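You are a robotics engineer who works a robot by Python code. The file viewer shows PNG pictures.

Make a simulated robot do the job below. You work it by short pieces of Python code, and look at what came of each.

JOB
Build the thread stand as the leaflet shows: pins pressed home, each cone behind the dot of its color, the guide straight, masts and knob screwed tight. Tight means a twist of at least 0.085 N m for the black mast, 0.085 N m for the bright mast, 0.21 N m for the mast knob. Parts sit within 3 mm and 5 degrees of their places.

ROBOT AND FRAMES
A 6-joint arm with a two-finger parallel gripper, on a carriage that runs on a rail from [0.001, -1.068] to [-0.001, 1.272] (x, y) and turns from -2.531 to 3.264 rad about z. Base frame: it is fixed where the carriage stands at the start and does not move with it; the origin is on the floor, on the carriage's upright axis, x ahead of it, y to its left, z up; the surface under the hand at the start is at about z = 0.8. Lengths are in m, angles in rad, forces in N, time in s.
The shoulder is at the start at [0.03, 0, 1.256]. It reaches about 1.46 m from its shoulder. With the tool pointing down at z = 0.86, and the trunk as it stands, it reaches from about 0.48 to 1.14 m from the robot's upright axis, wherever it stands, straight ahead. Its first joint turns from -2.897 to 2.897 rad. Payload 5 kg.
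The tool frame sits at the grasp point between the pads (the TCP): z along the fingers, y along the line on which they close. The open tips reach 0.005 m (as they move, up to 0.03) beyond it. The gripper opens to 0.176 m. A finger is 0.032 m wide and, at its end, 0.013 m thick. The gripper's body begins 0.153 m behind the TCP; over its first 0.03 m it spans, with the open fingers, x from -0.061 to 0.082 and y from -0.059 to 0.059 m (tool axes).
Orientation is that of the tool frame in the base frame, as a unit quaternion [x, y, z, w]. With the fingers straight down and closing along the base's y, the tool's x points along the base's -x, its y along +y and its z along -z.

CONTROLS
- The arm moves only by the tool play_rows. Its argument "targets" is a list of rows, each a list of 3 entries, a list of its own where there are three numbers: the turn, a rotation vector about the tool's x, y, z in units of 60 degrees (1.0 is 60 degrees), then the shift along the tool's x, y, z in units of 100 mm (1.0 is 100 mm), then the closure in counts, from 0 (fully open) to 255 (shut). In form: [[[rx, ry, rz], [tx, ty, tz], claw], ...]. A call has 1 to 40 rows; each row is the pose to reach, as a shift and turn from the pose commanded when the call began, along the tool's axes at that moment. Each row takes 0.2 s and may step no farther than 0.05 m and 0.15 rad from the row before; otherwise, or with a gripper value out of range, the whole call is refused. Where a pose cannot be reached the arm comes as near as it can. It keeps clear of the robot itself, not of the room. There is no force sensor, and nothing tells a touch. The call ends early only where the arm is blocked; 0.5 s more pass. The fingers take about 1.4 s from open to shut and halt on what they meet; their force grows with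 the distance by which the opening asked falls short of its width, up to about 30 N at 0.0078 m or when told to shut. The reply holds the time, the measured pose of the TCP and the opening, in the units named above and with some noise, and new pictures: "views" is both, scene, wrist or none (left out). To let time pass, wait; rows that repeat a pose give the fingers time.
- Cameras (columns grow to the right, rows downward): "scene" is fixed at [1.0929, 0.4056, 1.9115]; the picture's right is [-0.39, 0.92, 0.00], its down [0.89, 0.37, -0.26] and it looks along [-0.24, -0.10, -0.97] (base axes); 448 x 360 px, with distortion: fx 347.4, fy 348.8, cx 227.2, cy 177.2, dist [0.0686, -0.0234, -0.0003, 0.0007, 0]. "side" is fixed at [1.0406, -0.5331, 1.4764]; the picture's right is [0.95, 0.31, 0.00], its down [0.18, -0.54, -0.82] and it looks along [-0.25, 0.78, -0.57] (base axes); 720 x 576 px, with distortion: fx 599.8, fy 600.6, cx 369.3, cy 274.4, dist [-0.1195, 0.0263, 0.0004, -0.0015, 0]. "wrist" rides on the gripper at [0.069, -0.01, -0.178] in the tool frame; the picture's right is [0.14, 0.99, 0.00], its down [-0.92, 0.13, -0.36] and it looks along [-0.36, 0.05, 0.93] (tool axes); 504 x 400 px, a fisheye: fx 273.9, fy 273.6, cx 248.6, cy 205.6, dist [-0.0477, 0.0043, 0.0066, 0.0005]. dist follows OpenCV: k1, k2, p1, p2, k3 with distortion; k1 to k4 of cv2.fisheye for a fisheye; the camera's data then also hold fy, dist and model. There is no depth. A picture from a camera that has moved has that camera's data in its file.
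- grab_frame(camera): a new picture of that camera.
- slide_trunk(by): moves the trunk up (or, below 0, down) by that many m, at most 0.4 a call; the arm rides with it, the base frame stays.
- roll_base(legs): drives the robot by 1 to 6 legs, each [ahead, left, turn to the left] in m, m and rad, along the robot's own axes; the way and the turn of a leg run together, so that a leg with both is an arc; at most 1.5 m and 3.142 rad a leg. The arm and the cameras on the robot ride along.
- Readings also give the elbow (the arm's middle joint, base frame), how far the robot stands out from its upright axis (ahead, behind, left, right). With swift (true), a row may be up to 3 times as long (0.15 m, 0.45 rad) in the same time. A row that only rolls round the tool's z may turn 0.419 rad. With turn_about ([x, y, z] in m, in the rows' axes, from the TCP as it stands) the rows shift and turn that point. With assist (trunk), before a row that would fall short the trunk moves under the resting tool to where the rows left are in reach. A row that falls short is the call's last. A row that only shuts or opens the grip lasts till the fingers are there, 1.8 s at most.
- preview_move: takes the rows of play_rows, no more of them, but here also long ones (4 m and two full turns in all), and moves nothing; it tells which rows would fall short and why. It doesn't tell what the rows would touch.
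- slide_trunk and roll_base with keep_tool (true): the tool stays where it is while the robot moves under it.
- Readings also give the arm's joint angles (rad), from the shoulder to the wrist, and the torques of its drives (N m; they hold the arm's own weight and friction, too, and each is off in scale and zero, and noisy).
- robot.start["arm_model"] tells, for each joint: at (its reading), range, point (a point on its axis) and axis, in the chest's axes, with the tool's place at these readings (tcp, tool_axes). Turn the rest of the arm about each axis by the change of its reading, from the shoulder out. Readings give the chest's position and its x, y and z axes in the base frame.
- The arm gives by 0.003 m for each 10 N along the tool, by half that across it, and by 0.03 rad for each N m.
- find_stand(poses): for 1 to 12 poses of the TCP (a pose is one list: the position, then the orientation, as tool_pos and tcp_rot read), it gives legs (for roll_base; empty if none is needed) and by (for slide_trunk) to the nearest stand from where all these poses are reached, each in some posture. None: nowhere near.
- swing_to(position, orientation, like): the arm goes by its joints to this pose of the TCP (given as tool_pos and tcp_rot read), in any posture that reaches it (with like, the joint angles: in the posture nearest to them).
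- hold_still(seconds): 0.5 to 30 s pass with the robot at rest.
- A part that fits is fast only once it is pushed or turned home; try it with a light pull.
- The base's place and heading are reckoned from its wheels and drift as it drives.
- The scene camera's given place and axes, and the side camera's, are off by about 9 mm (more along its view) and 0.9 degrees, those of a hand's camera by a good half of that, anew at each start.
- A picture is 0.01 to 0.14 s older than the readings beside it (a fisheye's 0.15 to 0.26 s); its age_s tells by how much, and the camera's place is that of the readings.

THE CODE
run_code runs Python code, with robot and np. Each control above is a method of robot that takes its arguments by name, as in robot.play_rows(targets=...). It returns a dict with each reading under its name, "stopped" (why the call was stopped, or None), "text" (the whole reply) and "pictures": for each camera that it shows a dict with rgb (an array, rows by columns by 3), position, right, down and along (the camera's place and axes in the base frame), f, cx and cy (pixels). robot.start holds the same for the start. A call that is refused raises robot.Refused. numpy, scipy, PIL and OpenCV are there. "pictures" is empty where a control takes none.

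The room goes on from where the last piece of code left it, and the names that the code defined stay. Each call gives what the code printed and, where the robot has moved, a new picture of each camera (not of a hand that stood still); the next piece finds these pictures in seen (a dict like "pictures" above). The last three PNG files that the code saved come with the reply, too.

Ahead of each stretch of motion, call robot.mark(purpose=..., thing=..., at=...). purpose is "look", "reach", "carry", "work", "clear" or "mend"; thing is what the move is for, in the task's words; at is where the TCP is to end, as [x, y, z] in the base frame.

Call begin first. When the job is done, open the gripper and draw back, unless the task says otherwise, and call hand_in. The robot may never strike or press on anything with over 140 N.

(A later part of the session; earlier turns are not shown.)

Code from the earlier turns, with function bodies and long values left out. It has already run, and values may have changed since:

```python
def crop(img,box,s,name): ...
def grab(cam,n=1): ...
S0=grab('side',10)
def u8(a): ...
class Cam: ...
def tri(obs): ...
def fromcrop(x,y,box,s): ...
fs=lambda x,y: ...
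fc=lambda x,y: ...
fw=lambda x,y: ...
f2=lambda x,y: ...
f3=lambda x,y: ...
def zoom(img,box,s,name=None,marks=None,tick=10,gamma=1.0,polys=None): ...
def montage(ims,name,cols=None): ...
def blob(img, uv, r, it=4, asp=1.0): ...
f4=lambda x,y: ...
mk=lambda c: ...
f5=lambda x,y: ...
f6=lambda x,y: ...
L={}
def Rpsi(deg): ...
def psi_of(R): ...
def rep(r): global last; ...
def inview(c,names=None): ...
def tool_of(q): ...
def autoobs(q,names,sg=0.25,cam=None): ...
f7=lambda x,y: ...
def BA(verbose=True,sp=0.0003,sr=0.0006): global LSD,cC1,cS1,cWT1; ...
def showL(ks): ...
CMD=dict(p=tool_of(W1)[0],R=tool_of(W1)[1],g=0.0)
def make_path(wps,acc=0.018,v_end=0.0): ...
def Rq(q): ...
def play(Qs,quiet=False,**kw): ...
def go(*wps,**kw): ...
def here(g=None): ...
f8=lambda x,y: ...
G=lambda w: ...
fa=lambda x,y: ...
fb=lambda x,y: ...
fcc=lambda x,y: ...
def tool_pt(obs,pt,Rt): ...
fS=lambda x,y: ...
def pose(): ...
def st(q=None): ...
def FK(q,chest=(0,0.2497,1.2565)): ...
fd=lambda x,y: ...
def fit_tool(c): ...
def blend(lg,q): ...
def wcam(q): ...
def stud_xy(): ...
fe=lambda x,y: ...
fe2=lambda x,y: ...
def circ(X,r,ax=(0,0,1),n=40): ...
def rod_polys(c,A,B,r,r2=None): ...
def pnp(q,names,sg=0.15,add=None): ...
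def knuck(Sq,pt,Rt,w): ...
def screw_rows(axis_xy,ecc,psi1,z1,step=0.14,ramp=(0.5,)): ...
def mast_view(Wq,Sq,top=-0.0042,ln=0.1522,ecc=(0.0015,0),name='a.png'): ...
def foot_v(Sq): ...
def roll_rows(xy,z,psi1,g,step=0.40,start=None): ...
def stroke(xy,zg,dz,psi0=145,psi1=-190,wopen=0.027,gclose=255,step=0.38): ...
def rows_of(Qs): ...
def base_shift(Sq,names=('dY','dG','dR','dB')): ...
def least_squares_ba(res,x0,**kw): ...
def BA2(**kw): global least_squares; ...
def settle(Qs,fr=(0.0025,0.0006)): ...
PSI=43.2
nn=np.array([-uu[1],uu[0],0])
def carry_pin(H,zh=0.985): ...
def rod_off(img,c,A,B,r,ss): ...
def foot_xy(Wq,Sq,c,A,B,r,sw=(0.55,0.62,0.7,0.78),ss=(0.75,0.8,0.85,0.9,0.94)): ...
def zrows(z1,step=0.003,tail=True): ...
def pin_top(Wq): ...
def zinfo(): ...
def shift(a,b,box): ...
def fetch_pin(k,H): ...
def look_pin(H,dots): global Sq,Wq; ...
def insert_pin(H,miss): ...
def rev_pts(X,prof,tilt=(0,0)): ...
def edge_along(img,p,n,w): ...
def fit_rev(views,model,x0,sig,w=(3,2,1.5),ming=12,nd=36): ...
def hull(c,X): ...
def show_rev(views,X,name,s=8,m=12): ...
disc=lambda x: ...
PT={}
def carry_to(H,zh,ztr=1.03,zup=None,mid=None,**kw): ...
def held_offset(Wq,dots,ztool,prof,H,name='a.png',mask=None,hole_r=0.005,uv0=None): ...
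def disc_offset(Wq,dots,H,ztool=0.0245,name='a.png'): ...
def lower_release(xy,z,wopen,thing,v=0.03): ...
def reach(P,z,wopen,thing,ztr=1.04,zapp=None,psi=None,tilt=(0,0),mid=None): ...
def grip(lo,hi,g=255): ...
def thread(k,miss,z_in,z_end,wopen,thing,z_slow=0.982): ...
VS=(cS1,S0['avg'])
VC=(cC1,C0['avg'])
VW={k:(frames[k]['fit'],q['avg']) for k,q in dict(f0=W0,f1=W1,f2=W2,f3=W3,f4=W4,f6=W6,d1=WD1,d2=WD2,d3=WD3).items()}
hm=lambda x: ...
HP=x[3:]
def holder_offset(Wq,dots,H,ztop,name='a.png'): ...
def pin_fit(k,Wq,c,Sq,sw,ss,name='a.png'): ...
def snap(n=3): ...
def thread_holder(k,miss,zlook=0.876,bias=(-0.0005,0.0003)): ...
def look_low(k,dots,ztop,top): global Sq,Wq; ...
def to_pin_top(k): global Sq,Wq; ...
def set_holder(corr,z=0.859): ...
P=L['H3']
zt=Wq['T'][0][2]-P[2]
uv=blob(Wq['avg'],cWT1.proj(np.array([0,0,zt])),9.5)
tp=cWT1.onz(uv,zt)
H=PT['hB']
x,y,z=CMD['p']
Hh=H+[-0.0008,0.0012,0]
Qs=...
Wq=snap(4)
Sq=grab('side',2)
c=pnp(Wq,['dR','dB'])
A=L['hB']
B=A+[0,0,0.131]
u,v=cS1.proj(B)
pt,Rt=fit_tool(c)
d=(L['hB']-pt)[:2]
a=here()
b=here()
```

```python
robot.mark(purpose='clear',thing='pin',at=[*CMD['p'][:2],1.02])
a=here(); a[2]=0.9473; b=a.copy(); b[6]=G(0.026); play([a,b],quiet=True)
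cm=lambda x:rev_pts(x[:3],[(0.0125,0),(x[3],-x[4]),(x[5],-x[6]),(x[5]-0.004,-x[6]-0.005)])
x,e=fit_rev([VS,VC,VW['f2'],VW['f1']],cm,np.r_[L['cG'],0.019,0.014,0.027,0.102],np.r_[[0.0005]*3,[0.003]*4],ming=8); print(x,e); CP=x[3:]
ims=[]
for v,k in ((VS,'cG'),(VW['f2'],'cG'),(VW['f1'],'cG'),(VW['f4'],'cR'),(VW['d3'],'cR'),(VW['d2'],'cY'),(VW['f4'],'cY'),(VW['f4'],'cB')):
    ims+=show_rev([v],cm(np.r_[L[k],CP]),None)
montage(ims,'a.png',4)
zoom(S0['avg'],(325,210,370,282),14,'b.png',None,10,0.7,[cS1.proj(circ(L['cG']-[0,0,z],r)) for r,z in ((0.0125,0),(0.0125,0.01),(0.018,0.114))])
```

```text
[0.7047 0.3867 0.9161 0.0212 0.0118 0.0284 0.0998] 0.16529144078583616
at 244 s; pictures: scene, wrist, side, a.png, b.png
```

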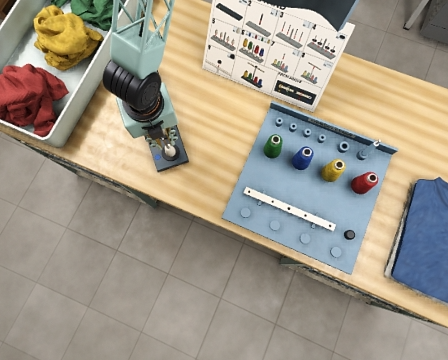

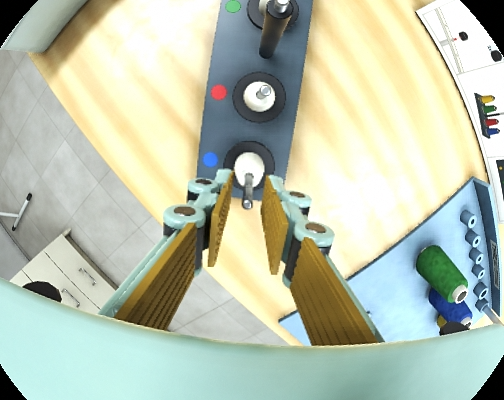

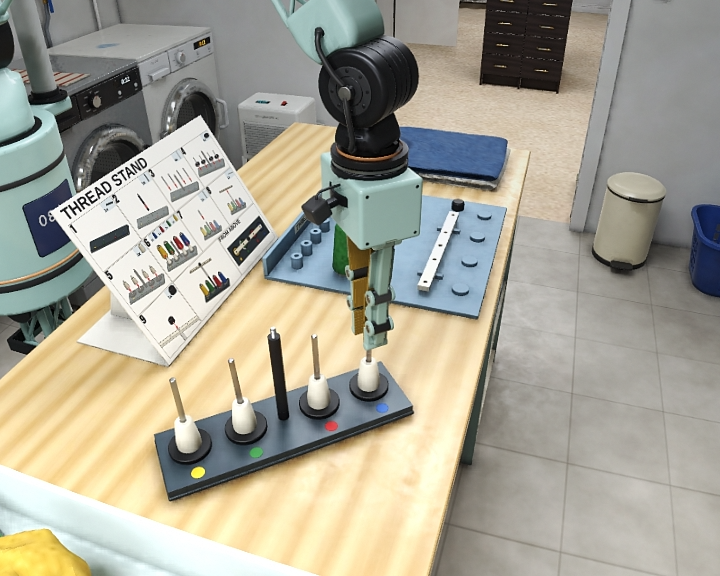

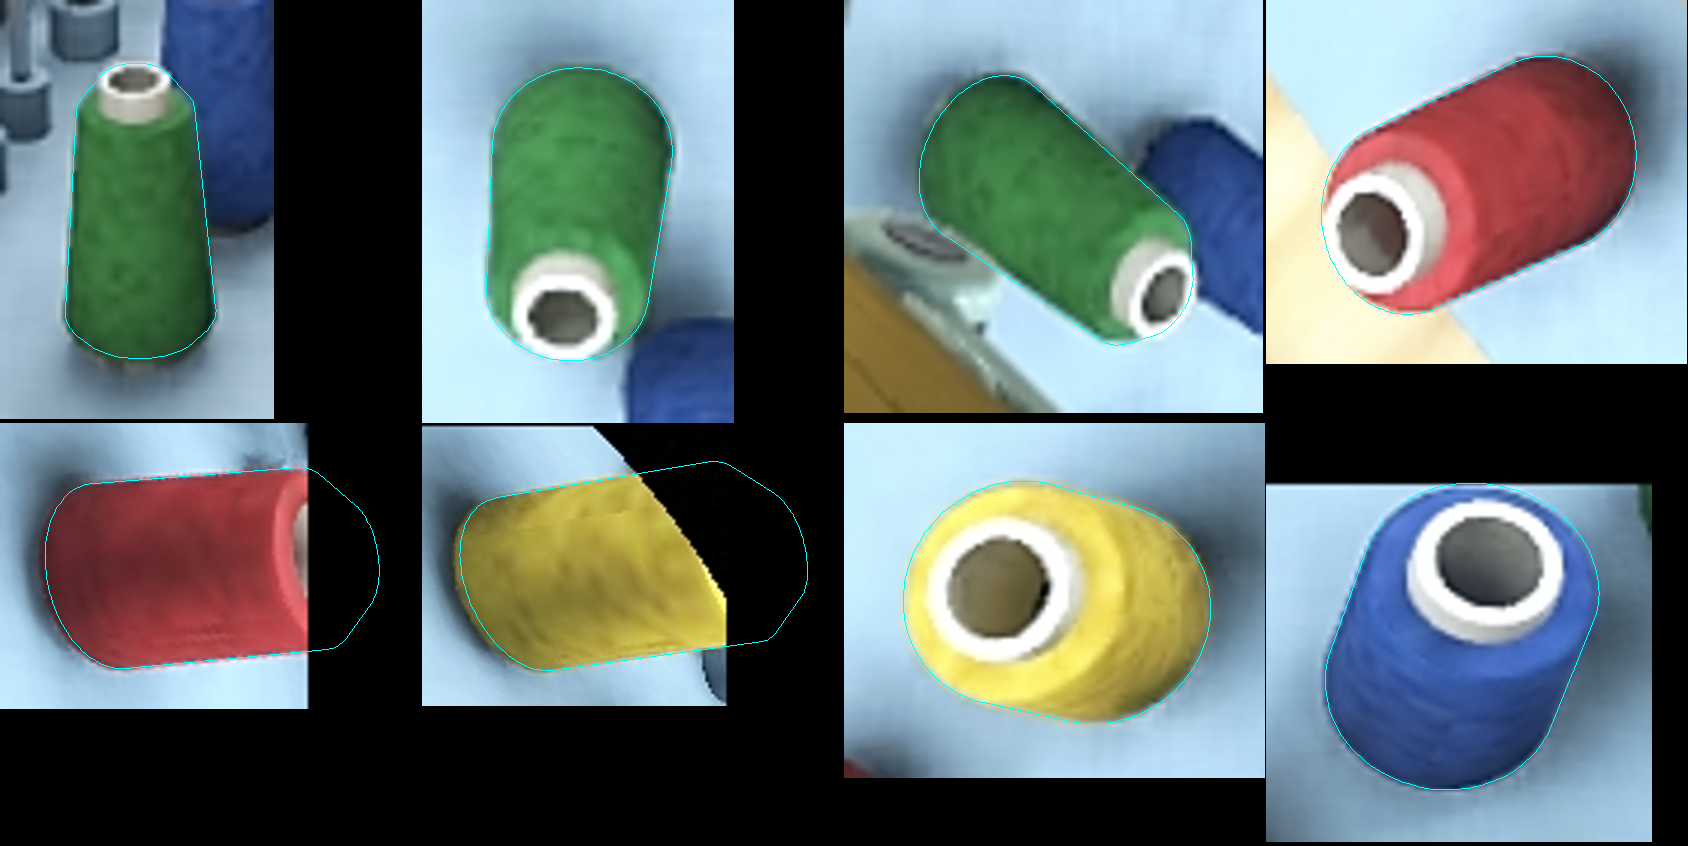

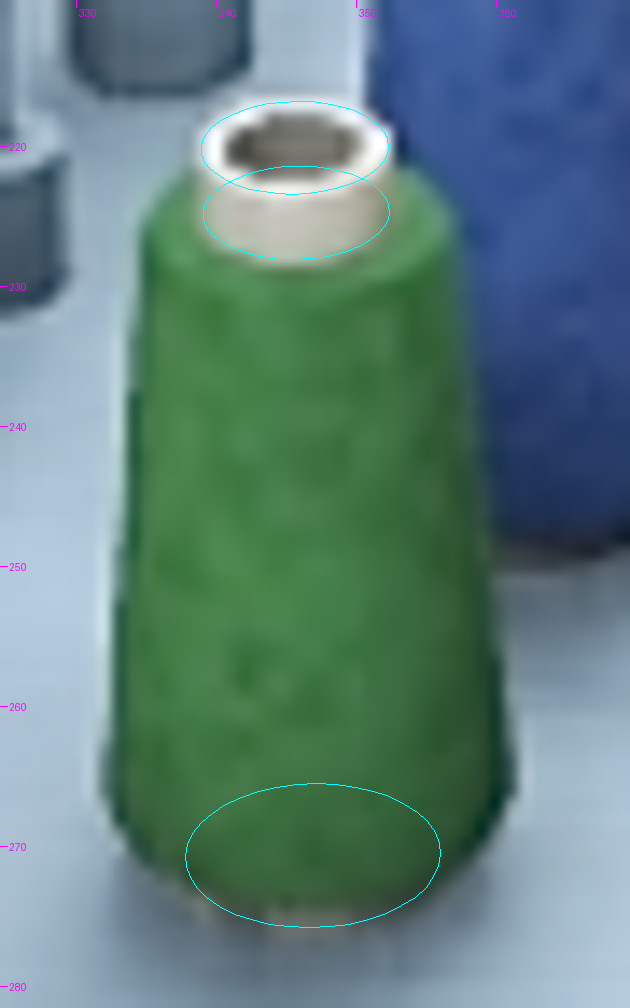

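```python
def fetch_cone(kc,kh,dots,first=False):
    global Wq,Sq,zt,tp
    P=L[kc]; x,y=CMD['p'][:2]; m=np.array([x,y,0])+0.085*nn
    robot.mark(purpose='reach',thing='cone',at=[P[0],P[1],0.899]); T=P[:2]+[0,0.0012]
    Qs=make_path([dict(p=[x,y,1.005],r=0.018),dict(p=[m[0],m[1],1.008],r=0.04),dict(p=[*T,1.0],g=G(0.068),r=0.03),dict(p=[*T,0.915],v=0.03,r=0.002),dict(p=[*T,0.8985],v=0.01)])
    play(Qs); Wq=snap(2); zt=Wq['T'][0][2]-P[2]
    uv=blob(Wq['avg'],cWT1.proj(np.array([0,0,zt])),17); tp=cWT1.onz(uv,zt); print('cone top in tool',tp)
    assert np.abs(tp[:2]).max()<0.004
    grip(0.042,0.054)
    H=L[kh]+[-0.0006,0.0012,0]; robot.mark(purpose='carry',thing='cone',at=[H[0],H[1],0.921])
    x,y,z=CMD['p']; m=H+0.09*nn
    Qs=settle(make_path([dict(p=[x,y,z+0.012],v=0.012,r=0.002),dict(p=[x,y,1.07],r=0.035),dict(p=[m[0],m[1],1.07],r=0.05),dict(p=[H[0],H[1],1.07],r=0.012),dict(p=[H[0],H[1],0.972],v=0.025)]))
    if first: print(Qs[:,:3].round(3).tolist())
    play(Qs); zinfo(); Wq=snap(3); Sq=grab('side',2)
    c=pnp(Wq,dots); pt,Rt=fit_tool(c)
    uv=blob(Wq['avg'],cWT1.proj(np.array([0,0,zt])),17); tp=cWT1.onz(uv,zt); X=pt+Rt@tp
    sm=lambda a:(np.abs(a-90)<100)|(a>350)
    xx,e=fit_rev([(c,Wq['avg'],lambda a:np.abs(a-270)<50),(cS1,Sq['avg'],sm)],lambda x:rev_pts(np.r_[X[:2]+x[:2],X[2]],[(CP[2],-CP[3]-0.0027),(CP[2]-0.004,-CP[3]-0.0077),(0.025,-0.06)]),np.zeros(2),np.array([0.004,0.004]),ming=6)
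    F=X[:2]+xx; print('top in tool',tp,'top off axis',((X-L[kh])[:2]*1000).round(1),'foot off axis',((F-L[kh][:2])*1000).round(1))
    M=cm(np.r_[F,X[2]-0.0027,CP]); u,v=cS1.proj(X)
    montage([zoom(Wq['avg'],(195,135,300,260),7,None,None,10,0.9,[hull(c,M),cWT1.proj(circ(tp,0.009))]),zoom(Sq['avg'],(u-40,v-5,u+50,v+120),7,None,None,0,0.9,[hull(cS1,M)])],'a.png')
    return L[kh][:2]-F
corr=fetch_cone('cY','hY',['dY'],True)
```

```text
18 rows; cmd [0.7042 0.5881 0.8985] psi 43.2
t 248.1 stop None pos [0.7026, 0.5873, 0.898] psi 43.18 zax [ 0.  0. -1.] w 0.0679
   q [-0.463, 0.864, 0.0, 1.866, 0.002, 0.412, -0.291] tau [4.14, -54.21, 2.22, -10.92, 0.24, 0.05, -1.33] chest [-0.0002, 0.2504, 1.2571]
act [0.7028 0.5864 0.8981] err mm [-1.4 -1.7 -0.4] rot err mrad [ 0.4 -0.2 -0.6]
cone top in tool [-0.0008 -0.0019 -0.0207]
1 rows; cmd [0.7042 0.5881 0.8985] psi 43.2
t 249.5 stop None pos [0.7038, 0.5875, 0.8978] psi 43.18 zax [ 0.  0. -1.] w 0.0485
   q [-0.464, 0.864, 0.0, 1.866, 0.002, 0.41, -0.291] tau [4.28, -54.06, 2.25, -10.95, 0.21, 0.02, -1.39] chest [0.0001, 0.2505, 1.2571]
[[0.704, 0.588, 0.91], [0.704, 0.588, 0.932], [0.704, 0.588, 0.971], [0.704, 0.588, 1.017], [0.703, 0.58, 1.061], [0.695, 0.537, 1.07], [0.686, 0.492, 1.07], [0.678, 0.447, 1.07], [0.669, 0.402, 1.07], [0.66, 0.357, 1.07], [0.652, 0.312, 1.07], [0.643, 0.267, 1.07], [0.635, 0.222, 1.07], [0.626, 0.177, 1.07], [0.618, 0.132, 1.07], [0.609, 0.087, 1.07], [0.601, 0.042, 1.07], [0.594, -0.003, 1.07], [0.603, -0.047, 1.07], [0.631, -0.082, 1.07], [0.648, -0.1, 1.057], [0.648, -0.1, 1.033], [0.648, -0.1, 1.008], [0.648, -0.1, 0.984], [0.648, -0.1, 0.974], [0.648, -0.1, 0.973], [0.648, -0.1, 0.972]]
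27 rows; cmd [ 0.648  -0.0997  0.972 ] psi 43.2
t 255.1 stop None pos [0.6502, -0.1002, 0.973] psi 43.18 zax [ 0.  0. -1.] w 0.0485
   q [0.515, 0.73, 0.0, 1.962, 0.002, 0.449, -1.271] tau [3.84, -50.9, 2.53, -11.39, 0.12, 0.03, -1.26] chest [0.0002, 0.2505, 1.2571]
   FK [ 0.6497 -0.1006  0.9734] z err FK 1.4 read 1.0
act [ 0.6496 -0.1004  0.9732] err mm [ 1.6 -0.7  1.2] rot err mrad [ 0.8 -0.9 -0.3]
pnp [-1.2 -0.  -0.2 -0.   0.4 -0.1] res [0.02]
top in tool [-0.002   0.0002 -0.0207] top off axis [1.1 1.9] foot off axis [1.5 0.7]
at 255 s; pictures: scene, wrist, side, a.png
```

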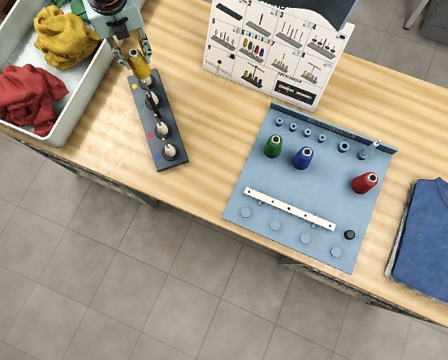

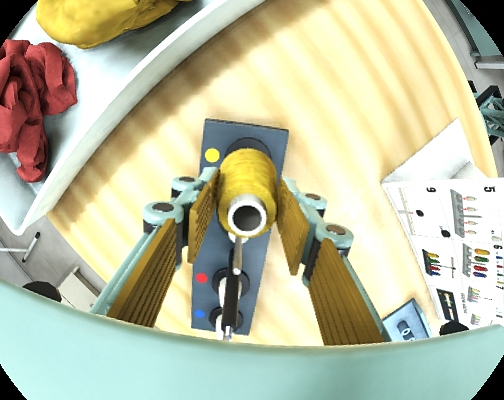

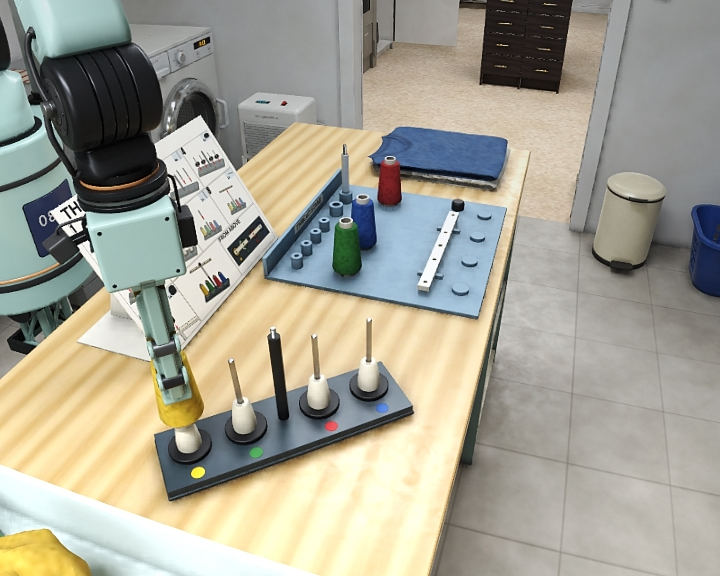

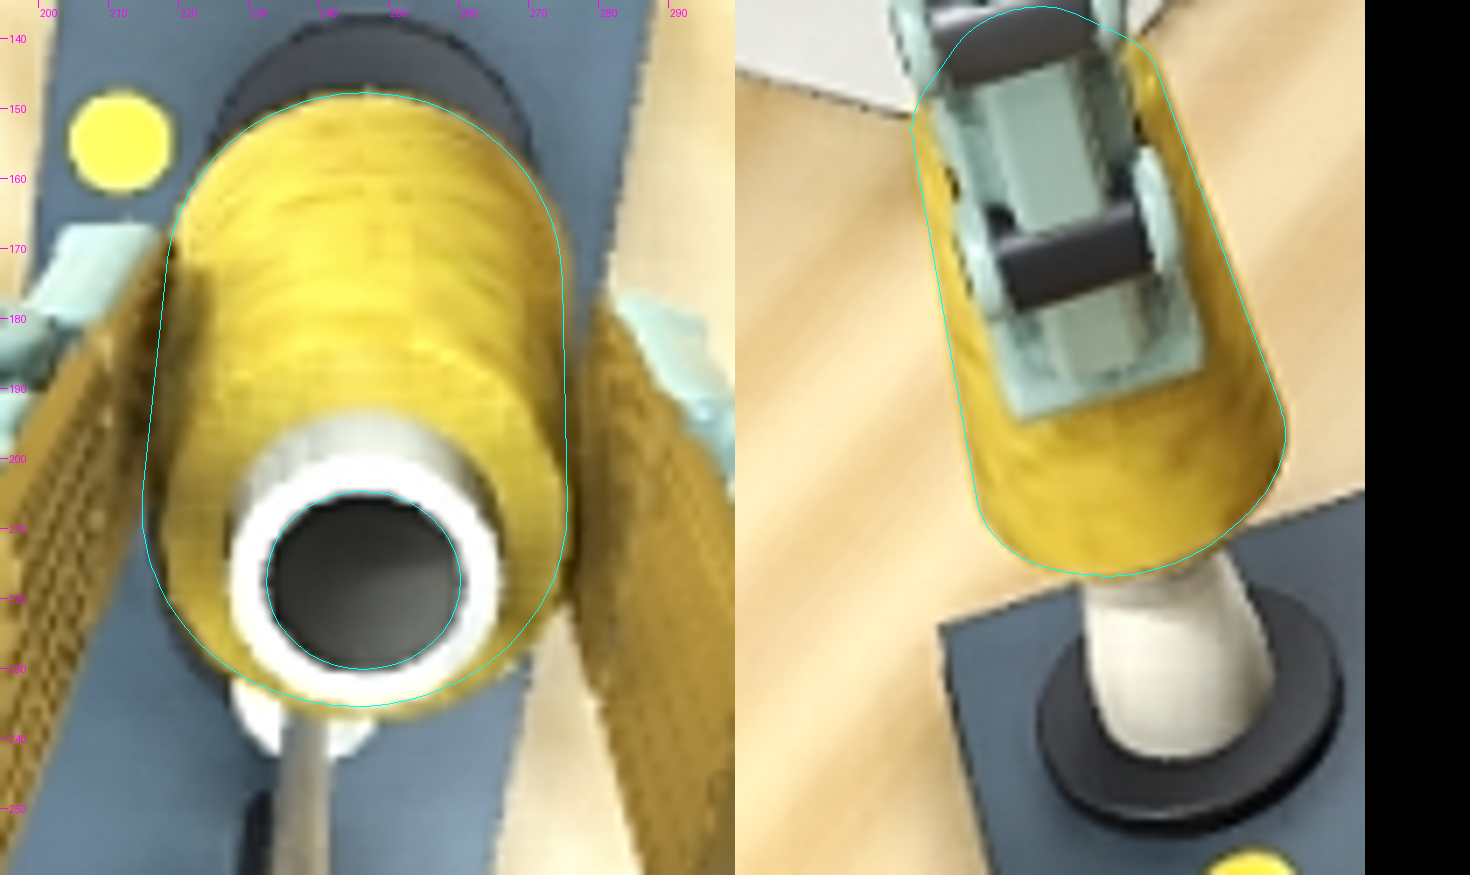

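```python
def set_cone(corr,z=0.9195):
    xy=CMD['p'][:2]+corr
    play(make_path([dict(p=[*xy,0.935],v=0.018,r=0.002),dict(p=[*xy,z],v=0.006)])); zinfo()
    robot.mark(purpose='clear',thing='cone',at=[xy[0],xy[1],1.005])
    play([here(G(0.064))],quiet=True)
def show_cone(kh,dots):
    global Wq,Sq
    Wq=snap(2); Sq=grab('side',2); c=wcam(Wq); X=L[kh]+[0,0,0.007+0.114]; M=cm(np.r_[X-[0,0,0.0027],CP]); u,v=cS1.proj(X)
    montage([zoom(Wq['avg'],(195,135,300,260),7,None,None,10,0.9,[c.proj(circ(X,0.009)),c.proj(circ(L[kh]+[0,0,0.131],0.0035))]),zoom(Sq['avg'],(u-40,v-15,u+50,v+110),7,None,None,0,0.9,[hull(cS1,M)])],'b.png')
set_cone(np.array([-0.0012,-0.0009])); show_cone('hY',['dY'])
```

```text
5 rows; cmd [ 0.6468 -0.1006  0.9195] psi 43.2
t 256.5 stop None pos [0.648, -0.101, 0.9197] psi 43.18 zax [ 0.0019  0.0007 -1.    ] w 0.0485
   q [0.517, 0.803, 0.0, 1.969, 0.002, 0.37, -1.274] tau [3.72, -51.55, 2.62, -10.72, 0.2, -0.06, -1.39] chest [0.0, 0.2505, 1.2571]
   FK [ 0.6476 -0.1012  0.9199] z err FK 0.4 read 0.2
act [ 0.6476 -0.1013  0.9197] err mm [ 0.9 -0.7  0.2] rot err mrad [ 0.1 -0.9  0.1]
at 257 s; pictures: scene, wrist, side, b.png
```

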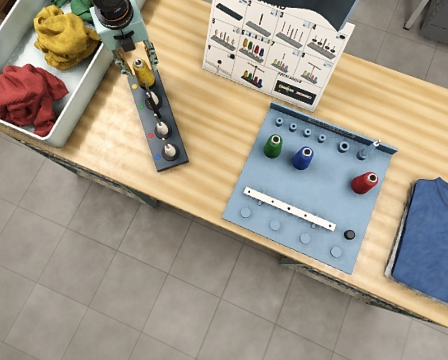

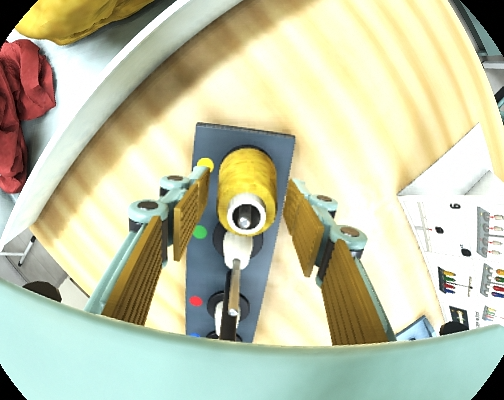

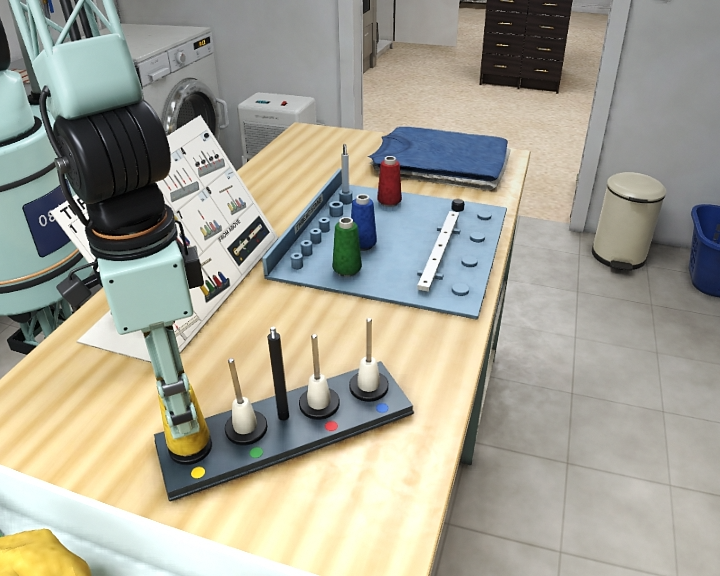

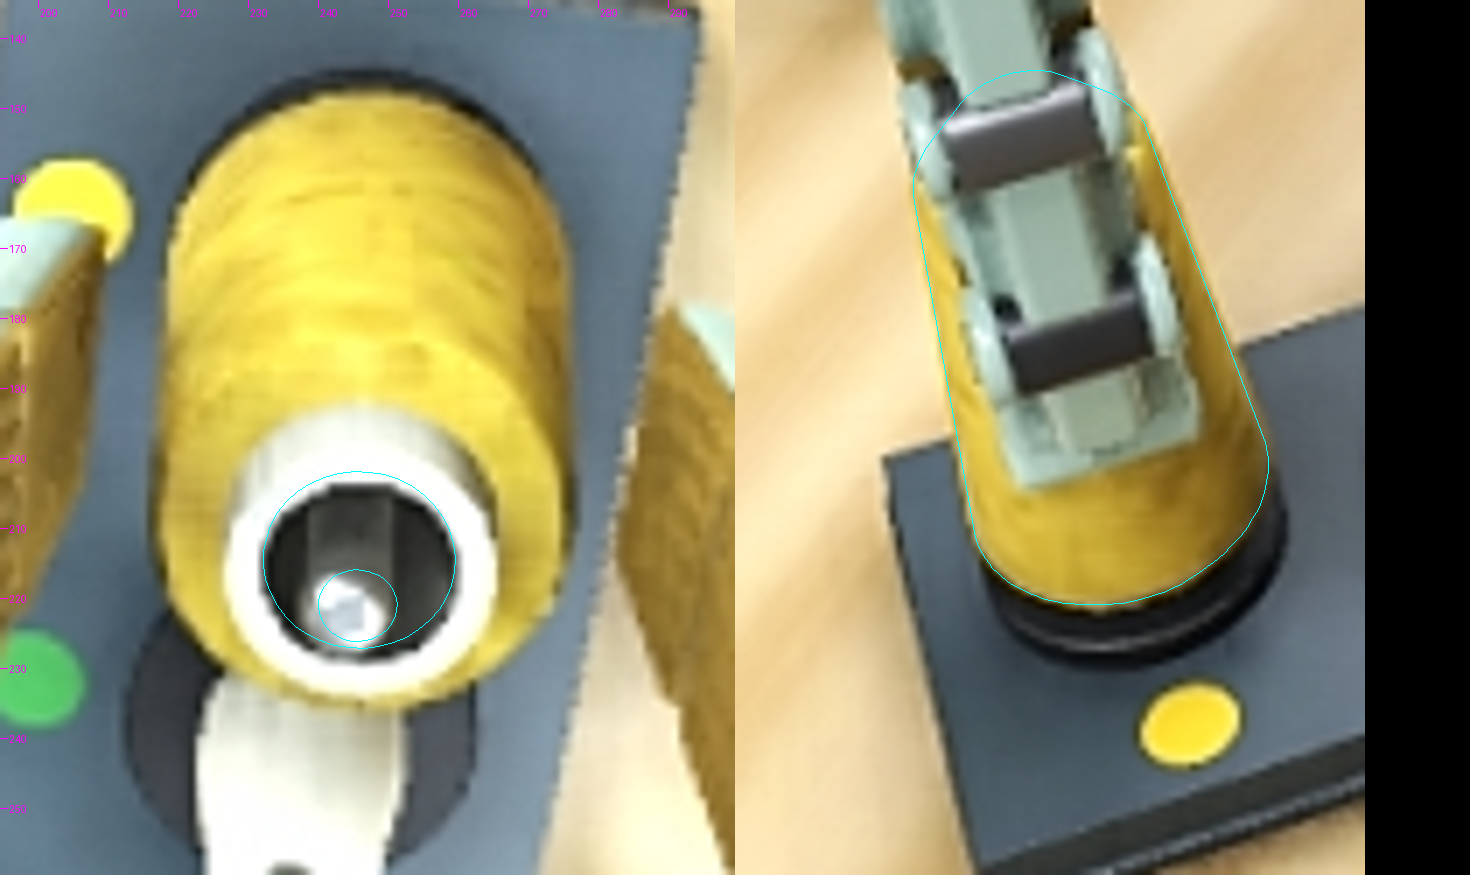

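```python
corr=fetch_cone('cG','hG',['dY','dG'],True)
```

```text
19 rows; cmd [0.7049 0.3878 0.8985] psi 43.2
t 261.6 stop None pos [0.7052, 0.3888, 0.8993] psi 43.43 zax [-0.0011 -0.0026 -1.    ] w 0.0679
   q [-0.202, 0.819, 0.0, 2.018, -0.005, 0.307, -0.548] tau [3.83, -50.98, 2.2, -9.68, 0.24, -0.04, -1.39] chest [0.0, 0.2505, 1.2572]
act [0.7049 0.388  0.8991] err mm [0.  0.2 0.6] rot err mrad [-2.5  0.9  2.4]
cone top in tool [ 0.0019 -0.0001 -0.0197]
1 rows; cmd [0.7049 0.3878 0.8985] psi 43.2
t 262.7 stop None pos [0.7052, 0.3888, 0.8992] psi 43.43 zax [-0.0019 -0.0007 -1.    ] w 0.0482
   q [-0.202, 0.819, 0.0, 2.018, -0.003, 0.305, -0.552] tau [3.69, -51.1, 2.31, -9.45, 0.11, 0.0, -1.31] chest [0.0, 0.2506, 1.2571]
[[0.705, 0.388, 0.91], [0.705, 0.388, 0.933], [0.705, 0.388, 0.973], [0.705, 0.388, 1.02], [0.703, 0.377, 1.063], [0.696, 0.333, 1.07], [0.688, 0.287, 1.07], [0.681, 0.241, 1.07], [0.673, 0.195, 1.07], [0.666, 0.149, 1.07], [0.658, 0.103, 1.07], [0.651, 0.057, 1.07], [0.66, 0.011, 1.07], [0.688, -0.025, 1.07], [0.706, -0.045, 1.059], [0.706, -0.045, 1.034], [0.706, -0.045, 1.009], [0.706, -0.045, 0.985], [0.706, -0.045, 0.974], [0.706, -0.045, 0.973], [0.706, -0.045, 0.972]]
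21 rows; cmd [ 0.7065 -0.0449  0.972 ] psi 43.2
t 267.4 stop None pos [0.7072, -0.0446, 0.9732] psi 43.43 zax [ 0.0007 -0.0019 -1.    ] w 0.0482
   q [0.412, 0.754, 0.0, 1.897, -0.002, 0.49, -1.166] tau [3.83, -51.98, 2.07, -11.8, 0.19, -0.06, -1.32] chest [0.0, 0.2506, 1.2571]
   FK [ 0.707  -0.0465  0.9724] z err FK 0.4 read 1.2
act [ 0.7071 -0.0456  0.9726] err mm [ 0.6 -0.7  0.6] rot err mrad [-1.7 -0.8  3.4]
pnp [-0.6 -0.1 -0.6  0.   0.3 -0.2] res [0.08 0.11]
top in tool [ 0.0012 -0.0001 -0.0197] top off axis [-1.4 -0.5] foot off axis [-0.6 -1.6]
at 267 s; pictures: scene, wrist, side, a.png
```

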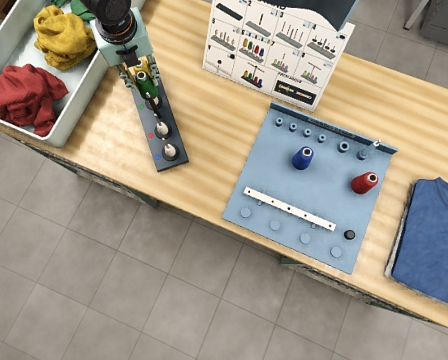

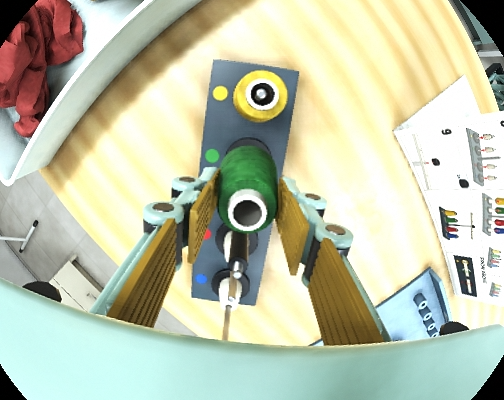

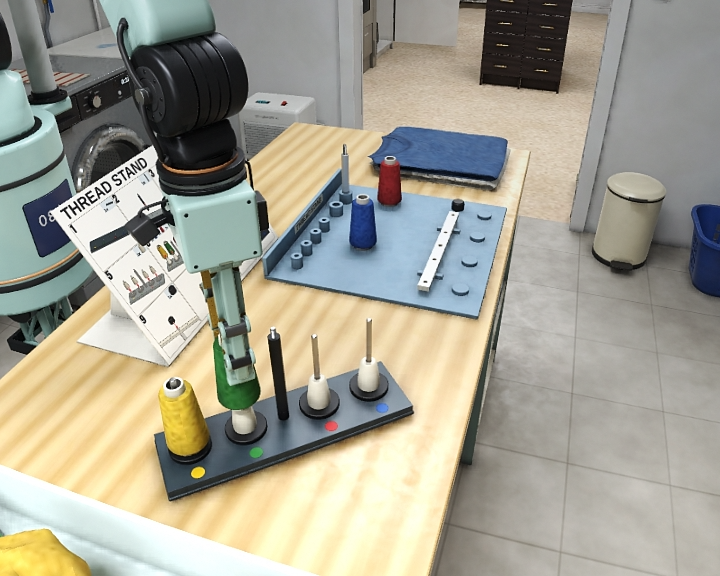

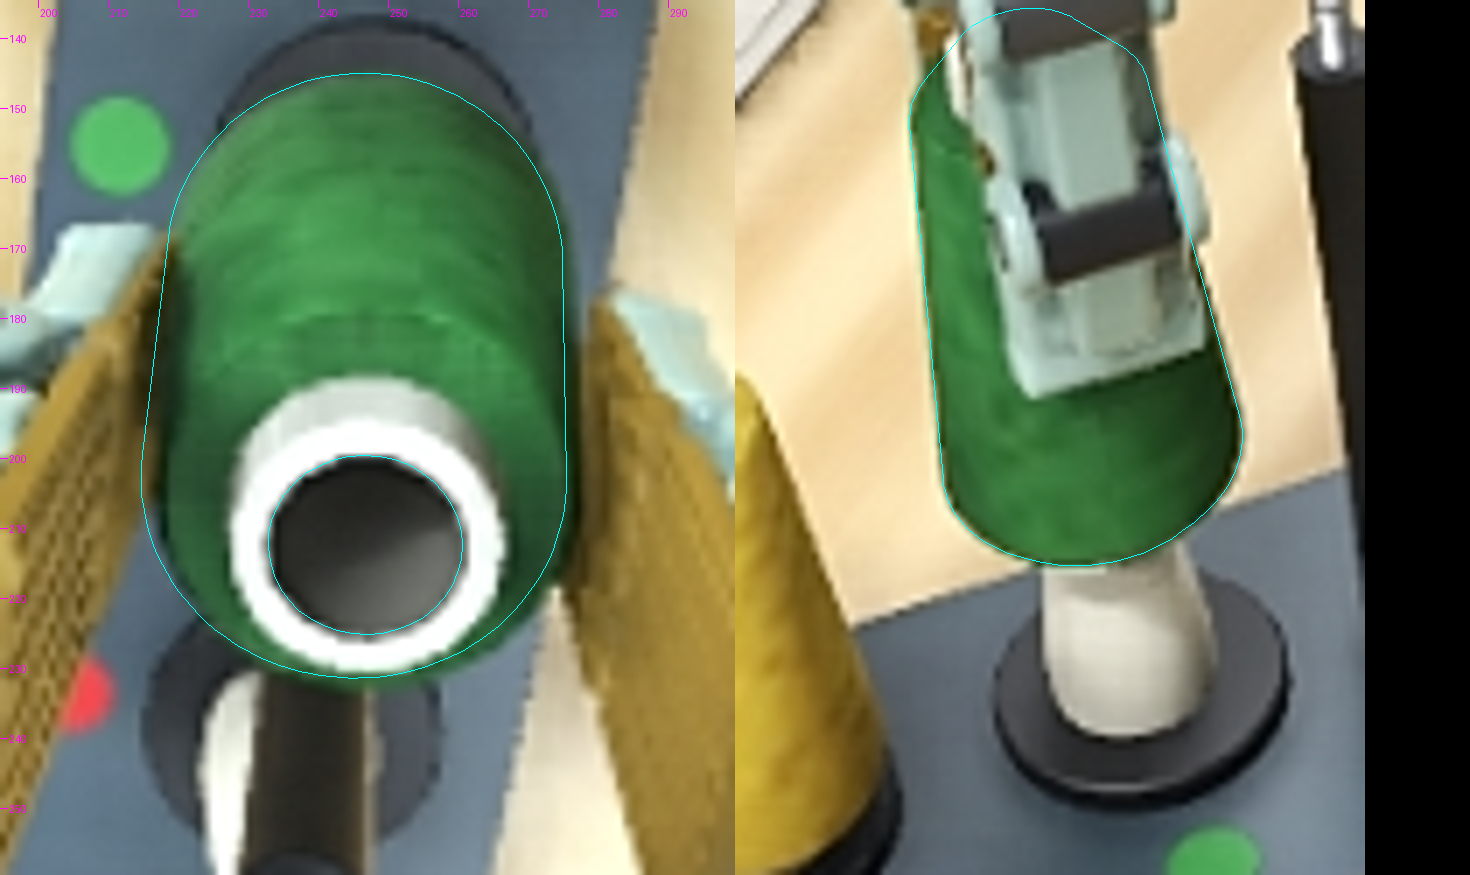

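```python
set_cone(np.array([0.0011,0.0007]),0.920); show_cone('hG',['dY'])
corr=fetch_cone('cR','hR',['dG','dR'],True)
```

```text
5 rows; cmd [ 0.7076 -0.0442  0.92  ] psi 43.2
t 268.6 stop None pos [0.7093, -0.0471, 0.9209] psi 43.43 zax [-0.0007  0.0019 -1.    ] w 0.0482
   q [0.412, 0.824, 0.0, 1.897, 0.0, 0.422, -1.169] tau [4.33, -55.17, 2.32, -11.97, -0.12, -0.1, -1.21] chest [0.0002, 0.2505, 1.2571]
   FK [ 0.708  -0.0466  0.9206] z err FK 0.6 read 0.9
act [ 0.7087 -0.0478  0.9212] err mm [ 1.1 -3.6  1.2] rot err mrad [-0.2  0.   2.7]
23 rows; cmd [0.7044 0.6879 0.8985] psi 43.2
t 274.5 stop None pos [0.7036, 0.6884, 0.8993] psi 43.18 zax [ 0.  0. -1.] w 0.0682
   q [-0.574, 0.906, 0.0, 1.733, 0.002, 0.504, -0.182] tau [3.99, -57.24, 2.14, -12.42, 0.21, -0.06, -1.34] chest [-0.0001, 0.2505, 1.2571]
act [0.7047 0.6876 0.8988] err mm [ 0.3 -0.4  0.3] rot err mrad [-0.4  1.5  0.7]
cone top in tool [ 0.001 -0.001 -0.02 ]
1 rows; cmd [0.7044 0.6879 0.8985] psi 43.2
t 275.5 stop None pos [0.704, 0.6881, 0.8992] psi 43.18 zax [-0.0015  0.0037 -1.    ] w 0.0489
   q [-0.574, 0.906, 0.0, 1.733, 0.007, 0.504, -0.187] tau [3.63, -57.19, 2.57, -12.14, 0.02, 0.04, -1.27] chest [0.0001, 0.2506, 1.2571]
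[[0.704, 0.688, 0.91], [0.704, 0.688, 0.932], [0.704, 0.688, 0.972], [0.704, 0.688, 1.018], [0.705, 0.679, 1.062], [0.706, 0.634, 1.07], [0.708, 0.588, 1.07], [0.709, 0.542, 1.07], [0.711, 0.496, 1.07], [0.713, 0.45, 1.07], [0.714, 0.404, 1.07], [0.716, 0.358, 1.07], [0.718, 0.312, 1.07], [0.719, 0.266, 1.07], [0.721, 0.22, 1.07], [0.722, 0.173, 1.07], [0.725, 0.127, 1.07], [0.74, 0.084, 1.07], [0.769, 0.049, 1.07], [0.787, 0.031, 1.058], [0.787, 0.031, 1.033], [0.787, 0.031, 1.009], [0.787, 0.031, 0.985], [0.787, 0.031, 0.974], [0.787, 0.031, 0.973], [0.787, 0.031, 0.972]]
26 rows; cmd [0.7868 0.0305 0.972 ] psi 43.2
t 281.0 stop None pos [0.7891, 0.0306, 0.9724] psi 43.18 zax [-0.0015  0.0037 -1.    ] w 0.0489
   q [0.284, 0.801, 0.0, 1.768, 0.002, 0.576, -1.04] tau [3.95, -55.64, 2.29, -13.21, 0.12, 0.03, -1.3] chest [0.0003, 0.2505, 1.2571]
   FK [0.7878 0.0289 0.9723] z err FK 0.3 read 0.4
act [0.788  0.0293 0.9723] err mm [ 1.2 -1.2  0.3] rot err mrad [1.4 2.3 0.9]
pnp [-0.9 -0.1  0.4 -0.1  0.3 -0.5] res [0.06 0.04]
top in tool [ 0.0002  0.0001 -0.02  ] top off axis [-0.3 -0.2] foot off axis [ 0.3 -1. ]
at 281 s; pictures: scene, wrist, side, b.png, a.png
```

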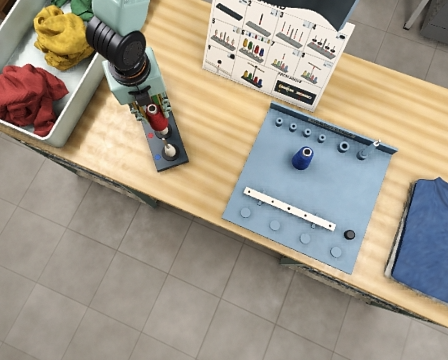

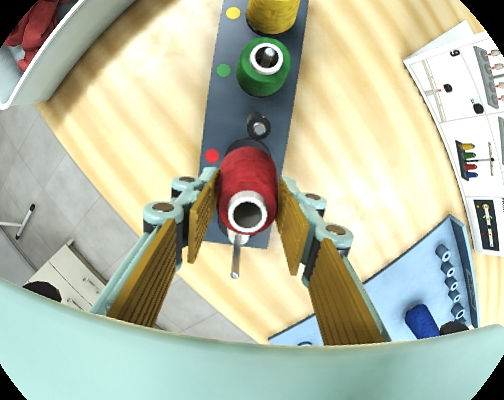

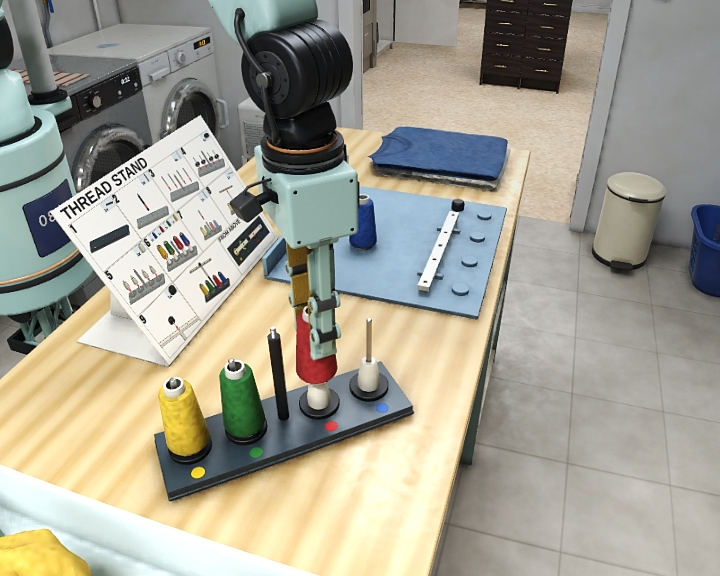

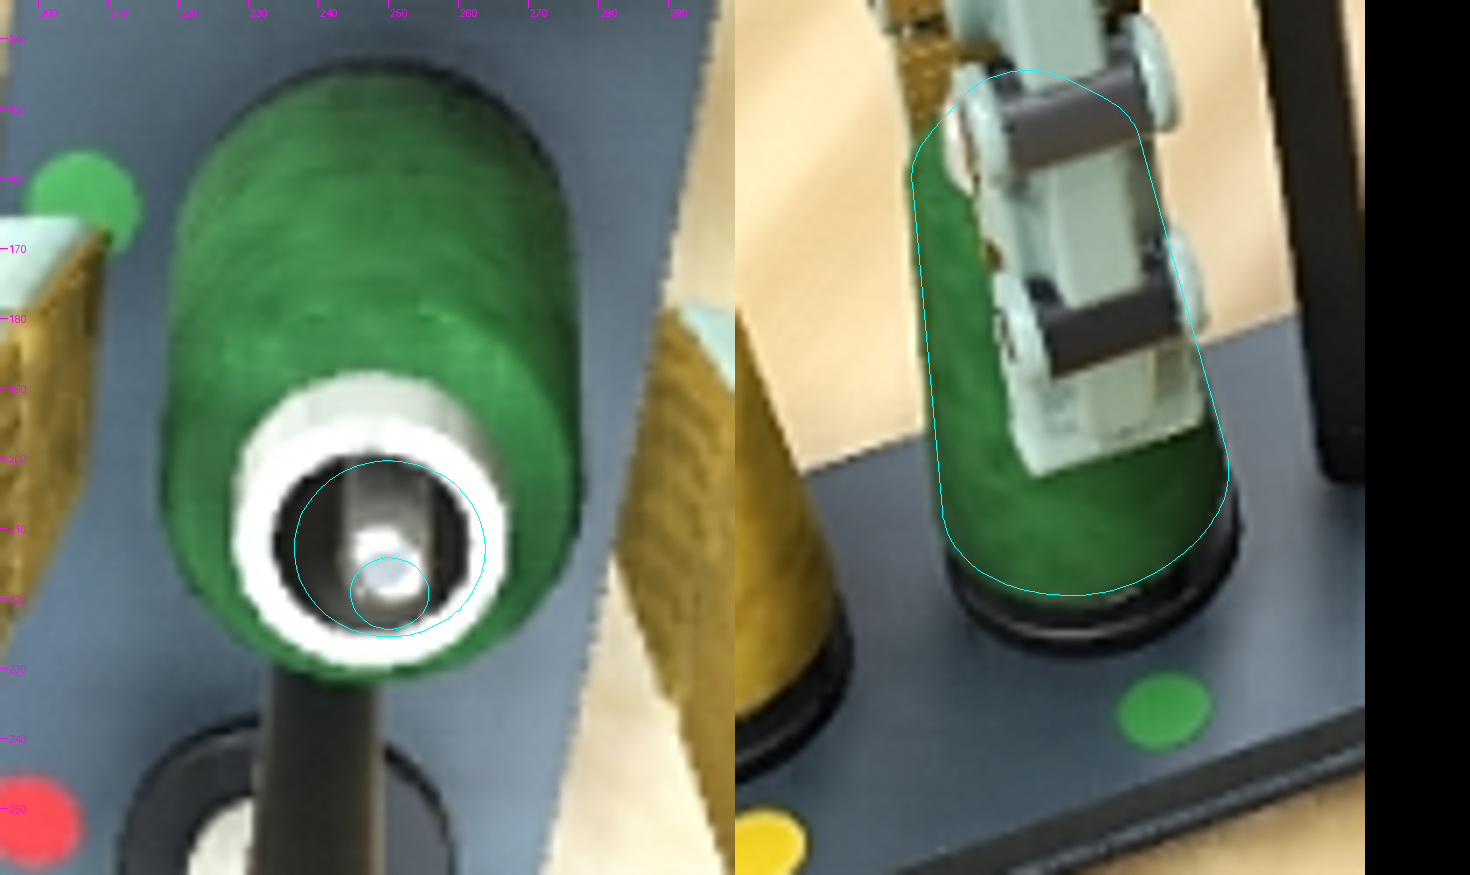

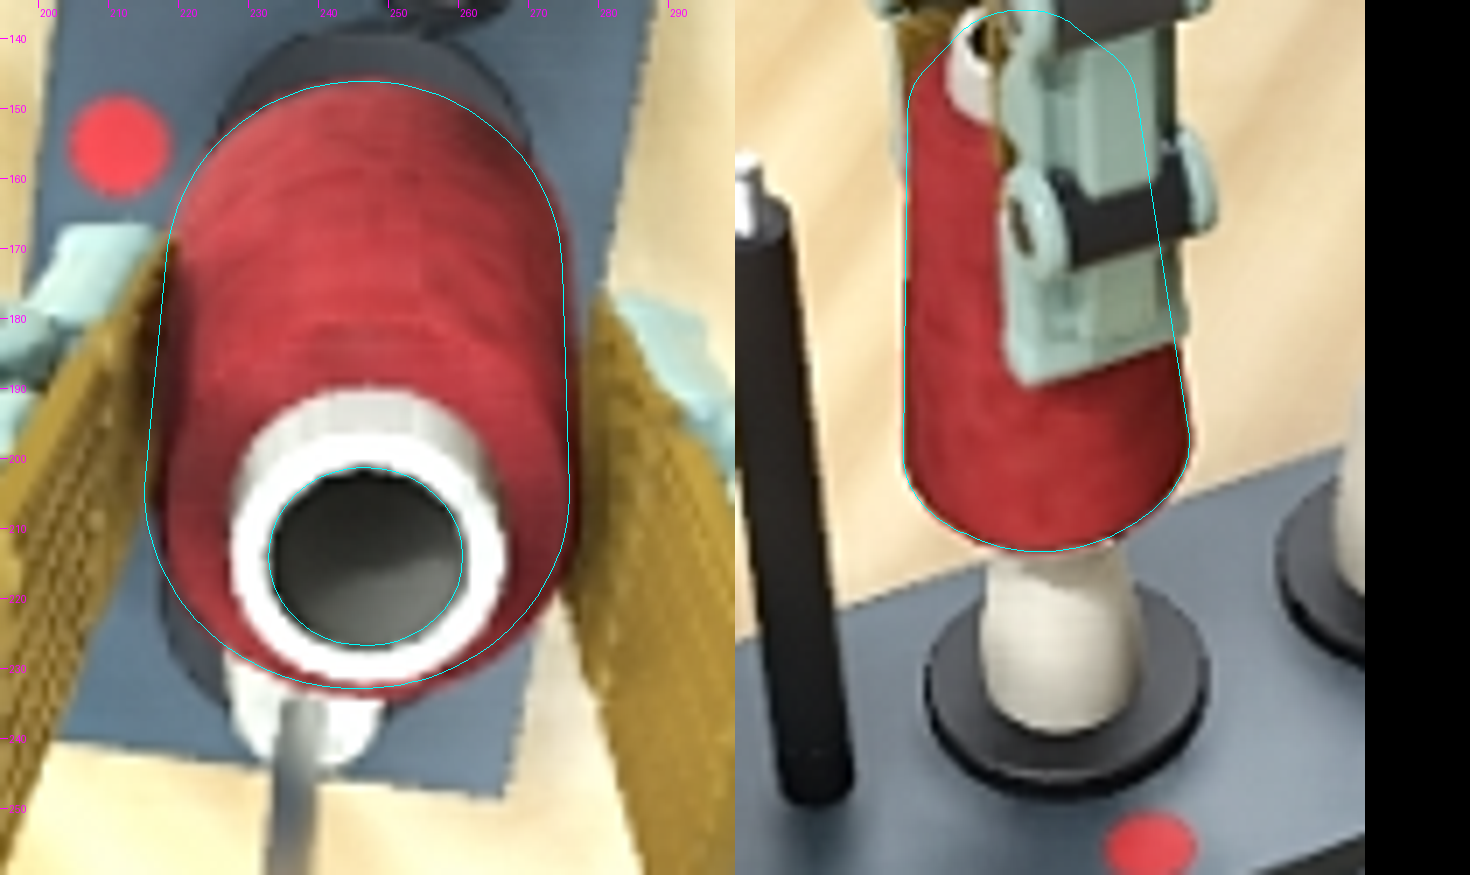

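```python
set_cone(np.array([0.0,0.0003]),0.920); show_cone('hR',['dG'])
corr=fetch_cone('cB','hB',['dR','dB'],True)
```

```text
5 rows; cmd [0.7868 0.0308 0.92  ] psi 43.2
t 282.4 stop None pos [0.7886, 0.0301, 0.9204] psi 43.18 zax [-0.0007  0.0019 -1.    ] w 0.0489
   q [0.284, 0.866, 0.0, 1.772, 0.002, 0.508, -1.04] tau [3.57, -56.8, 2.26, -12.4, 0.13, -0.06, -1.32] chest [-0.0001, 0.2506, 1.2571]
   FK [0.7874 0.029  0.9197] z err FK -0.3 read 0.4
act [0.7881 0.029  0.9207] err mm [ 1.3 -1.8  0.7] rot err mrad [0.5 1.2 0.6]
18 rows; cmd [0.7043 0.4883 0.8985] psi 43.2
t 287.2 stop None pos [0.7029, 0.4889, 0.9] psi 43.33 zax [-0.0037 -0.0015 -1.    ] w 0.0681
   q [-0.339, 0.836, 0.0, 1.955, 0.003, 0.356, -0.421] tau [3.72, -52.17, 2.44, -10.41, 0.2, 0.01, -1.34] chest [-0.0001, 0.2505, 1.2571]
act [0.7034 0.4877 0.8997] err mm [-0.9 -0.6  1.2] rot err mrad [-1.6  4.4  3. ]
cone top in tool [ 0.0002 -0.0017 -0.019 ]
1 rows; cmd [0.7043 0.4883 0.8985] psi 43.2
t 288.3 stop None pos [0.703, 0.4891, 0.8996] psi 43.33 zax [-0.0063 -0.0004 -1.    ] w 0.0489
   q [-0.339, 0.836, 0.0, 1.955, 0.005, 0.356, -0.422] tau [4.01, -52.41, 2.23, -10.24, 0.07, -0.15, -1.29] chest [0.0001, 0.2506, 1.2571]
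[[0.704, 0.488, 0.91], [0.704, 0.488, 0.931], [0.704, 0.488, 0.97], [0.704, 0.488, 1.015], [0.706, 0.481, 1.059], [0.716, 0.44, 1.07], [0.726, 0.396, 1.07], [0.736, 0.352, 1.07], [0.747, 0.308, 1.07], [0.757, 0.263, 1.07], [0.768, 0.219, 1.07], [0.78, 0.175, 1.07], [0.801, 0.135, 1.07], [0.83, 0.102, 1.07], [0.845, 0.085, 1.056], [0.845, 0.085, 1.032], [0.845, 0.085, 1.008], [0.845, 0.085, 0.984], [0.845, 0.085, 0.974], [0.845, 0.085, 0.973], [0.845, 0.085, 0.972]]
21 rows; cmd [0.8454 0.0854 0.972 ] psi 43.2
t 292.9 stop None pos [0.8468, 0.0842, 0.973] psi 43.33 zax [-0.0019 -0.0007 -1.    ] w 0.0489
   q [0.199, 0.843, 0.0, 1.655, -0.002, 0.646, -0.955] tau [3.31, -57.27, 2.58, -14.26, 0.09, 0.09, -1.27] chest [0.0001, 0.2506, 1.2571]
   FK [0.8459 0.0848 0.9727] z err FK 0.7 read 1.0
act [0.8462 0.0849 0.9728] err mm [ 0.8 -0.5  0.8] rot err mrad [-1.1  2.3  3.5]
pnp [-1.4 -0.  -0.8  0.   0.5  0.3] res [0.08 0.13]
top in tool [-0.0005  0.0002 -0.019 ] top off axis [-0.9  1.1] foot off axis [-0.4  0.3]
at 293 s; pictures: scene, wrist, side, b.png, a.png
```

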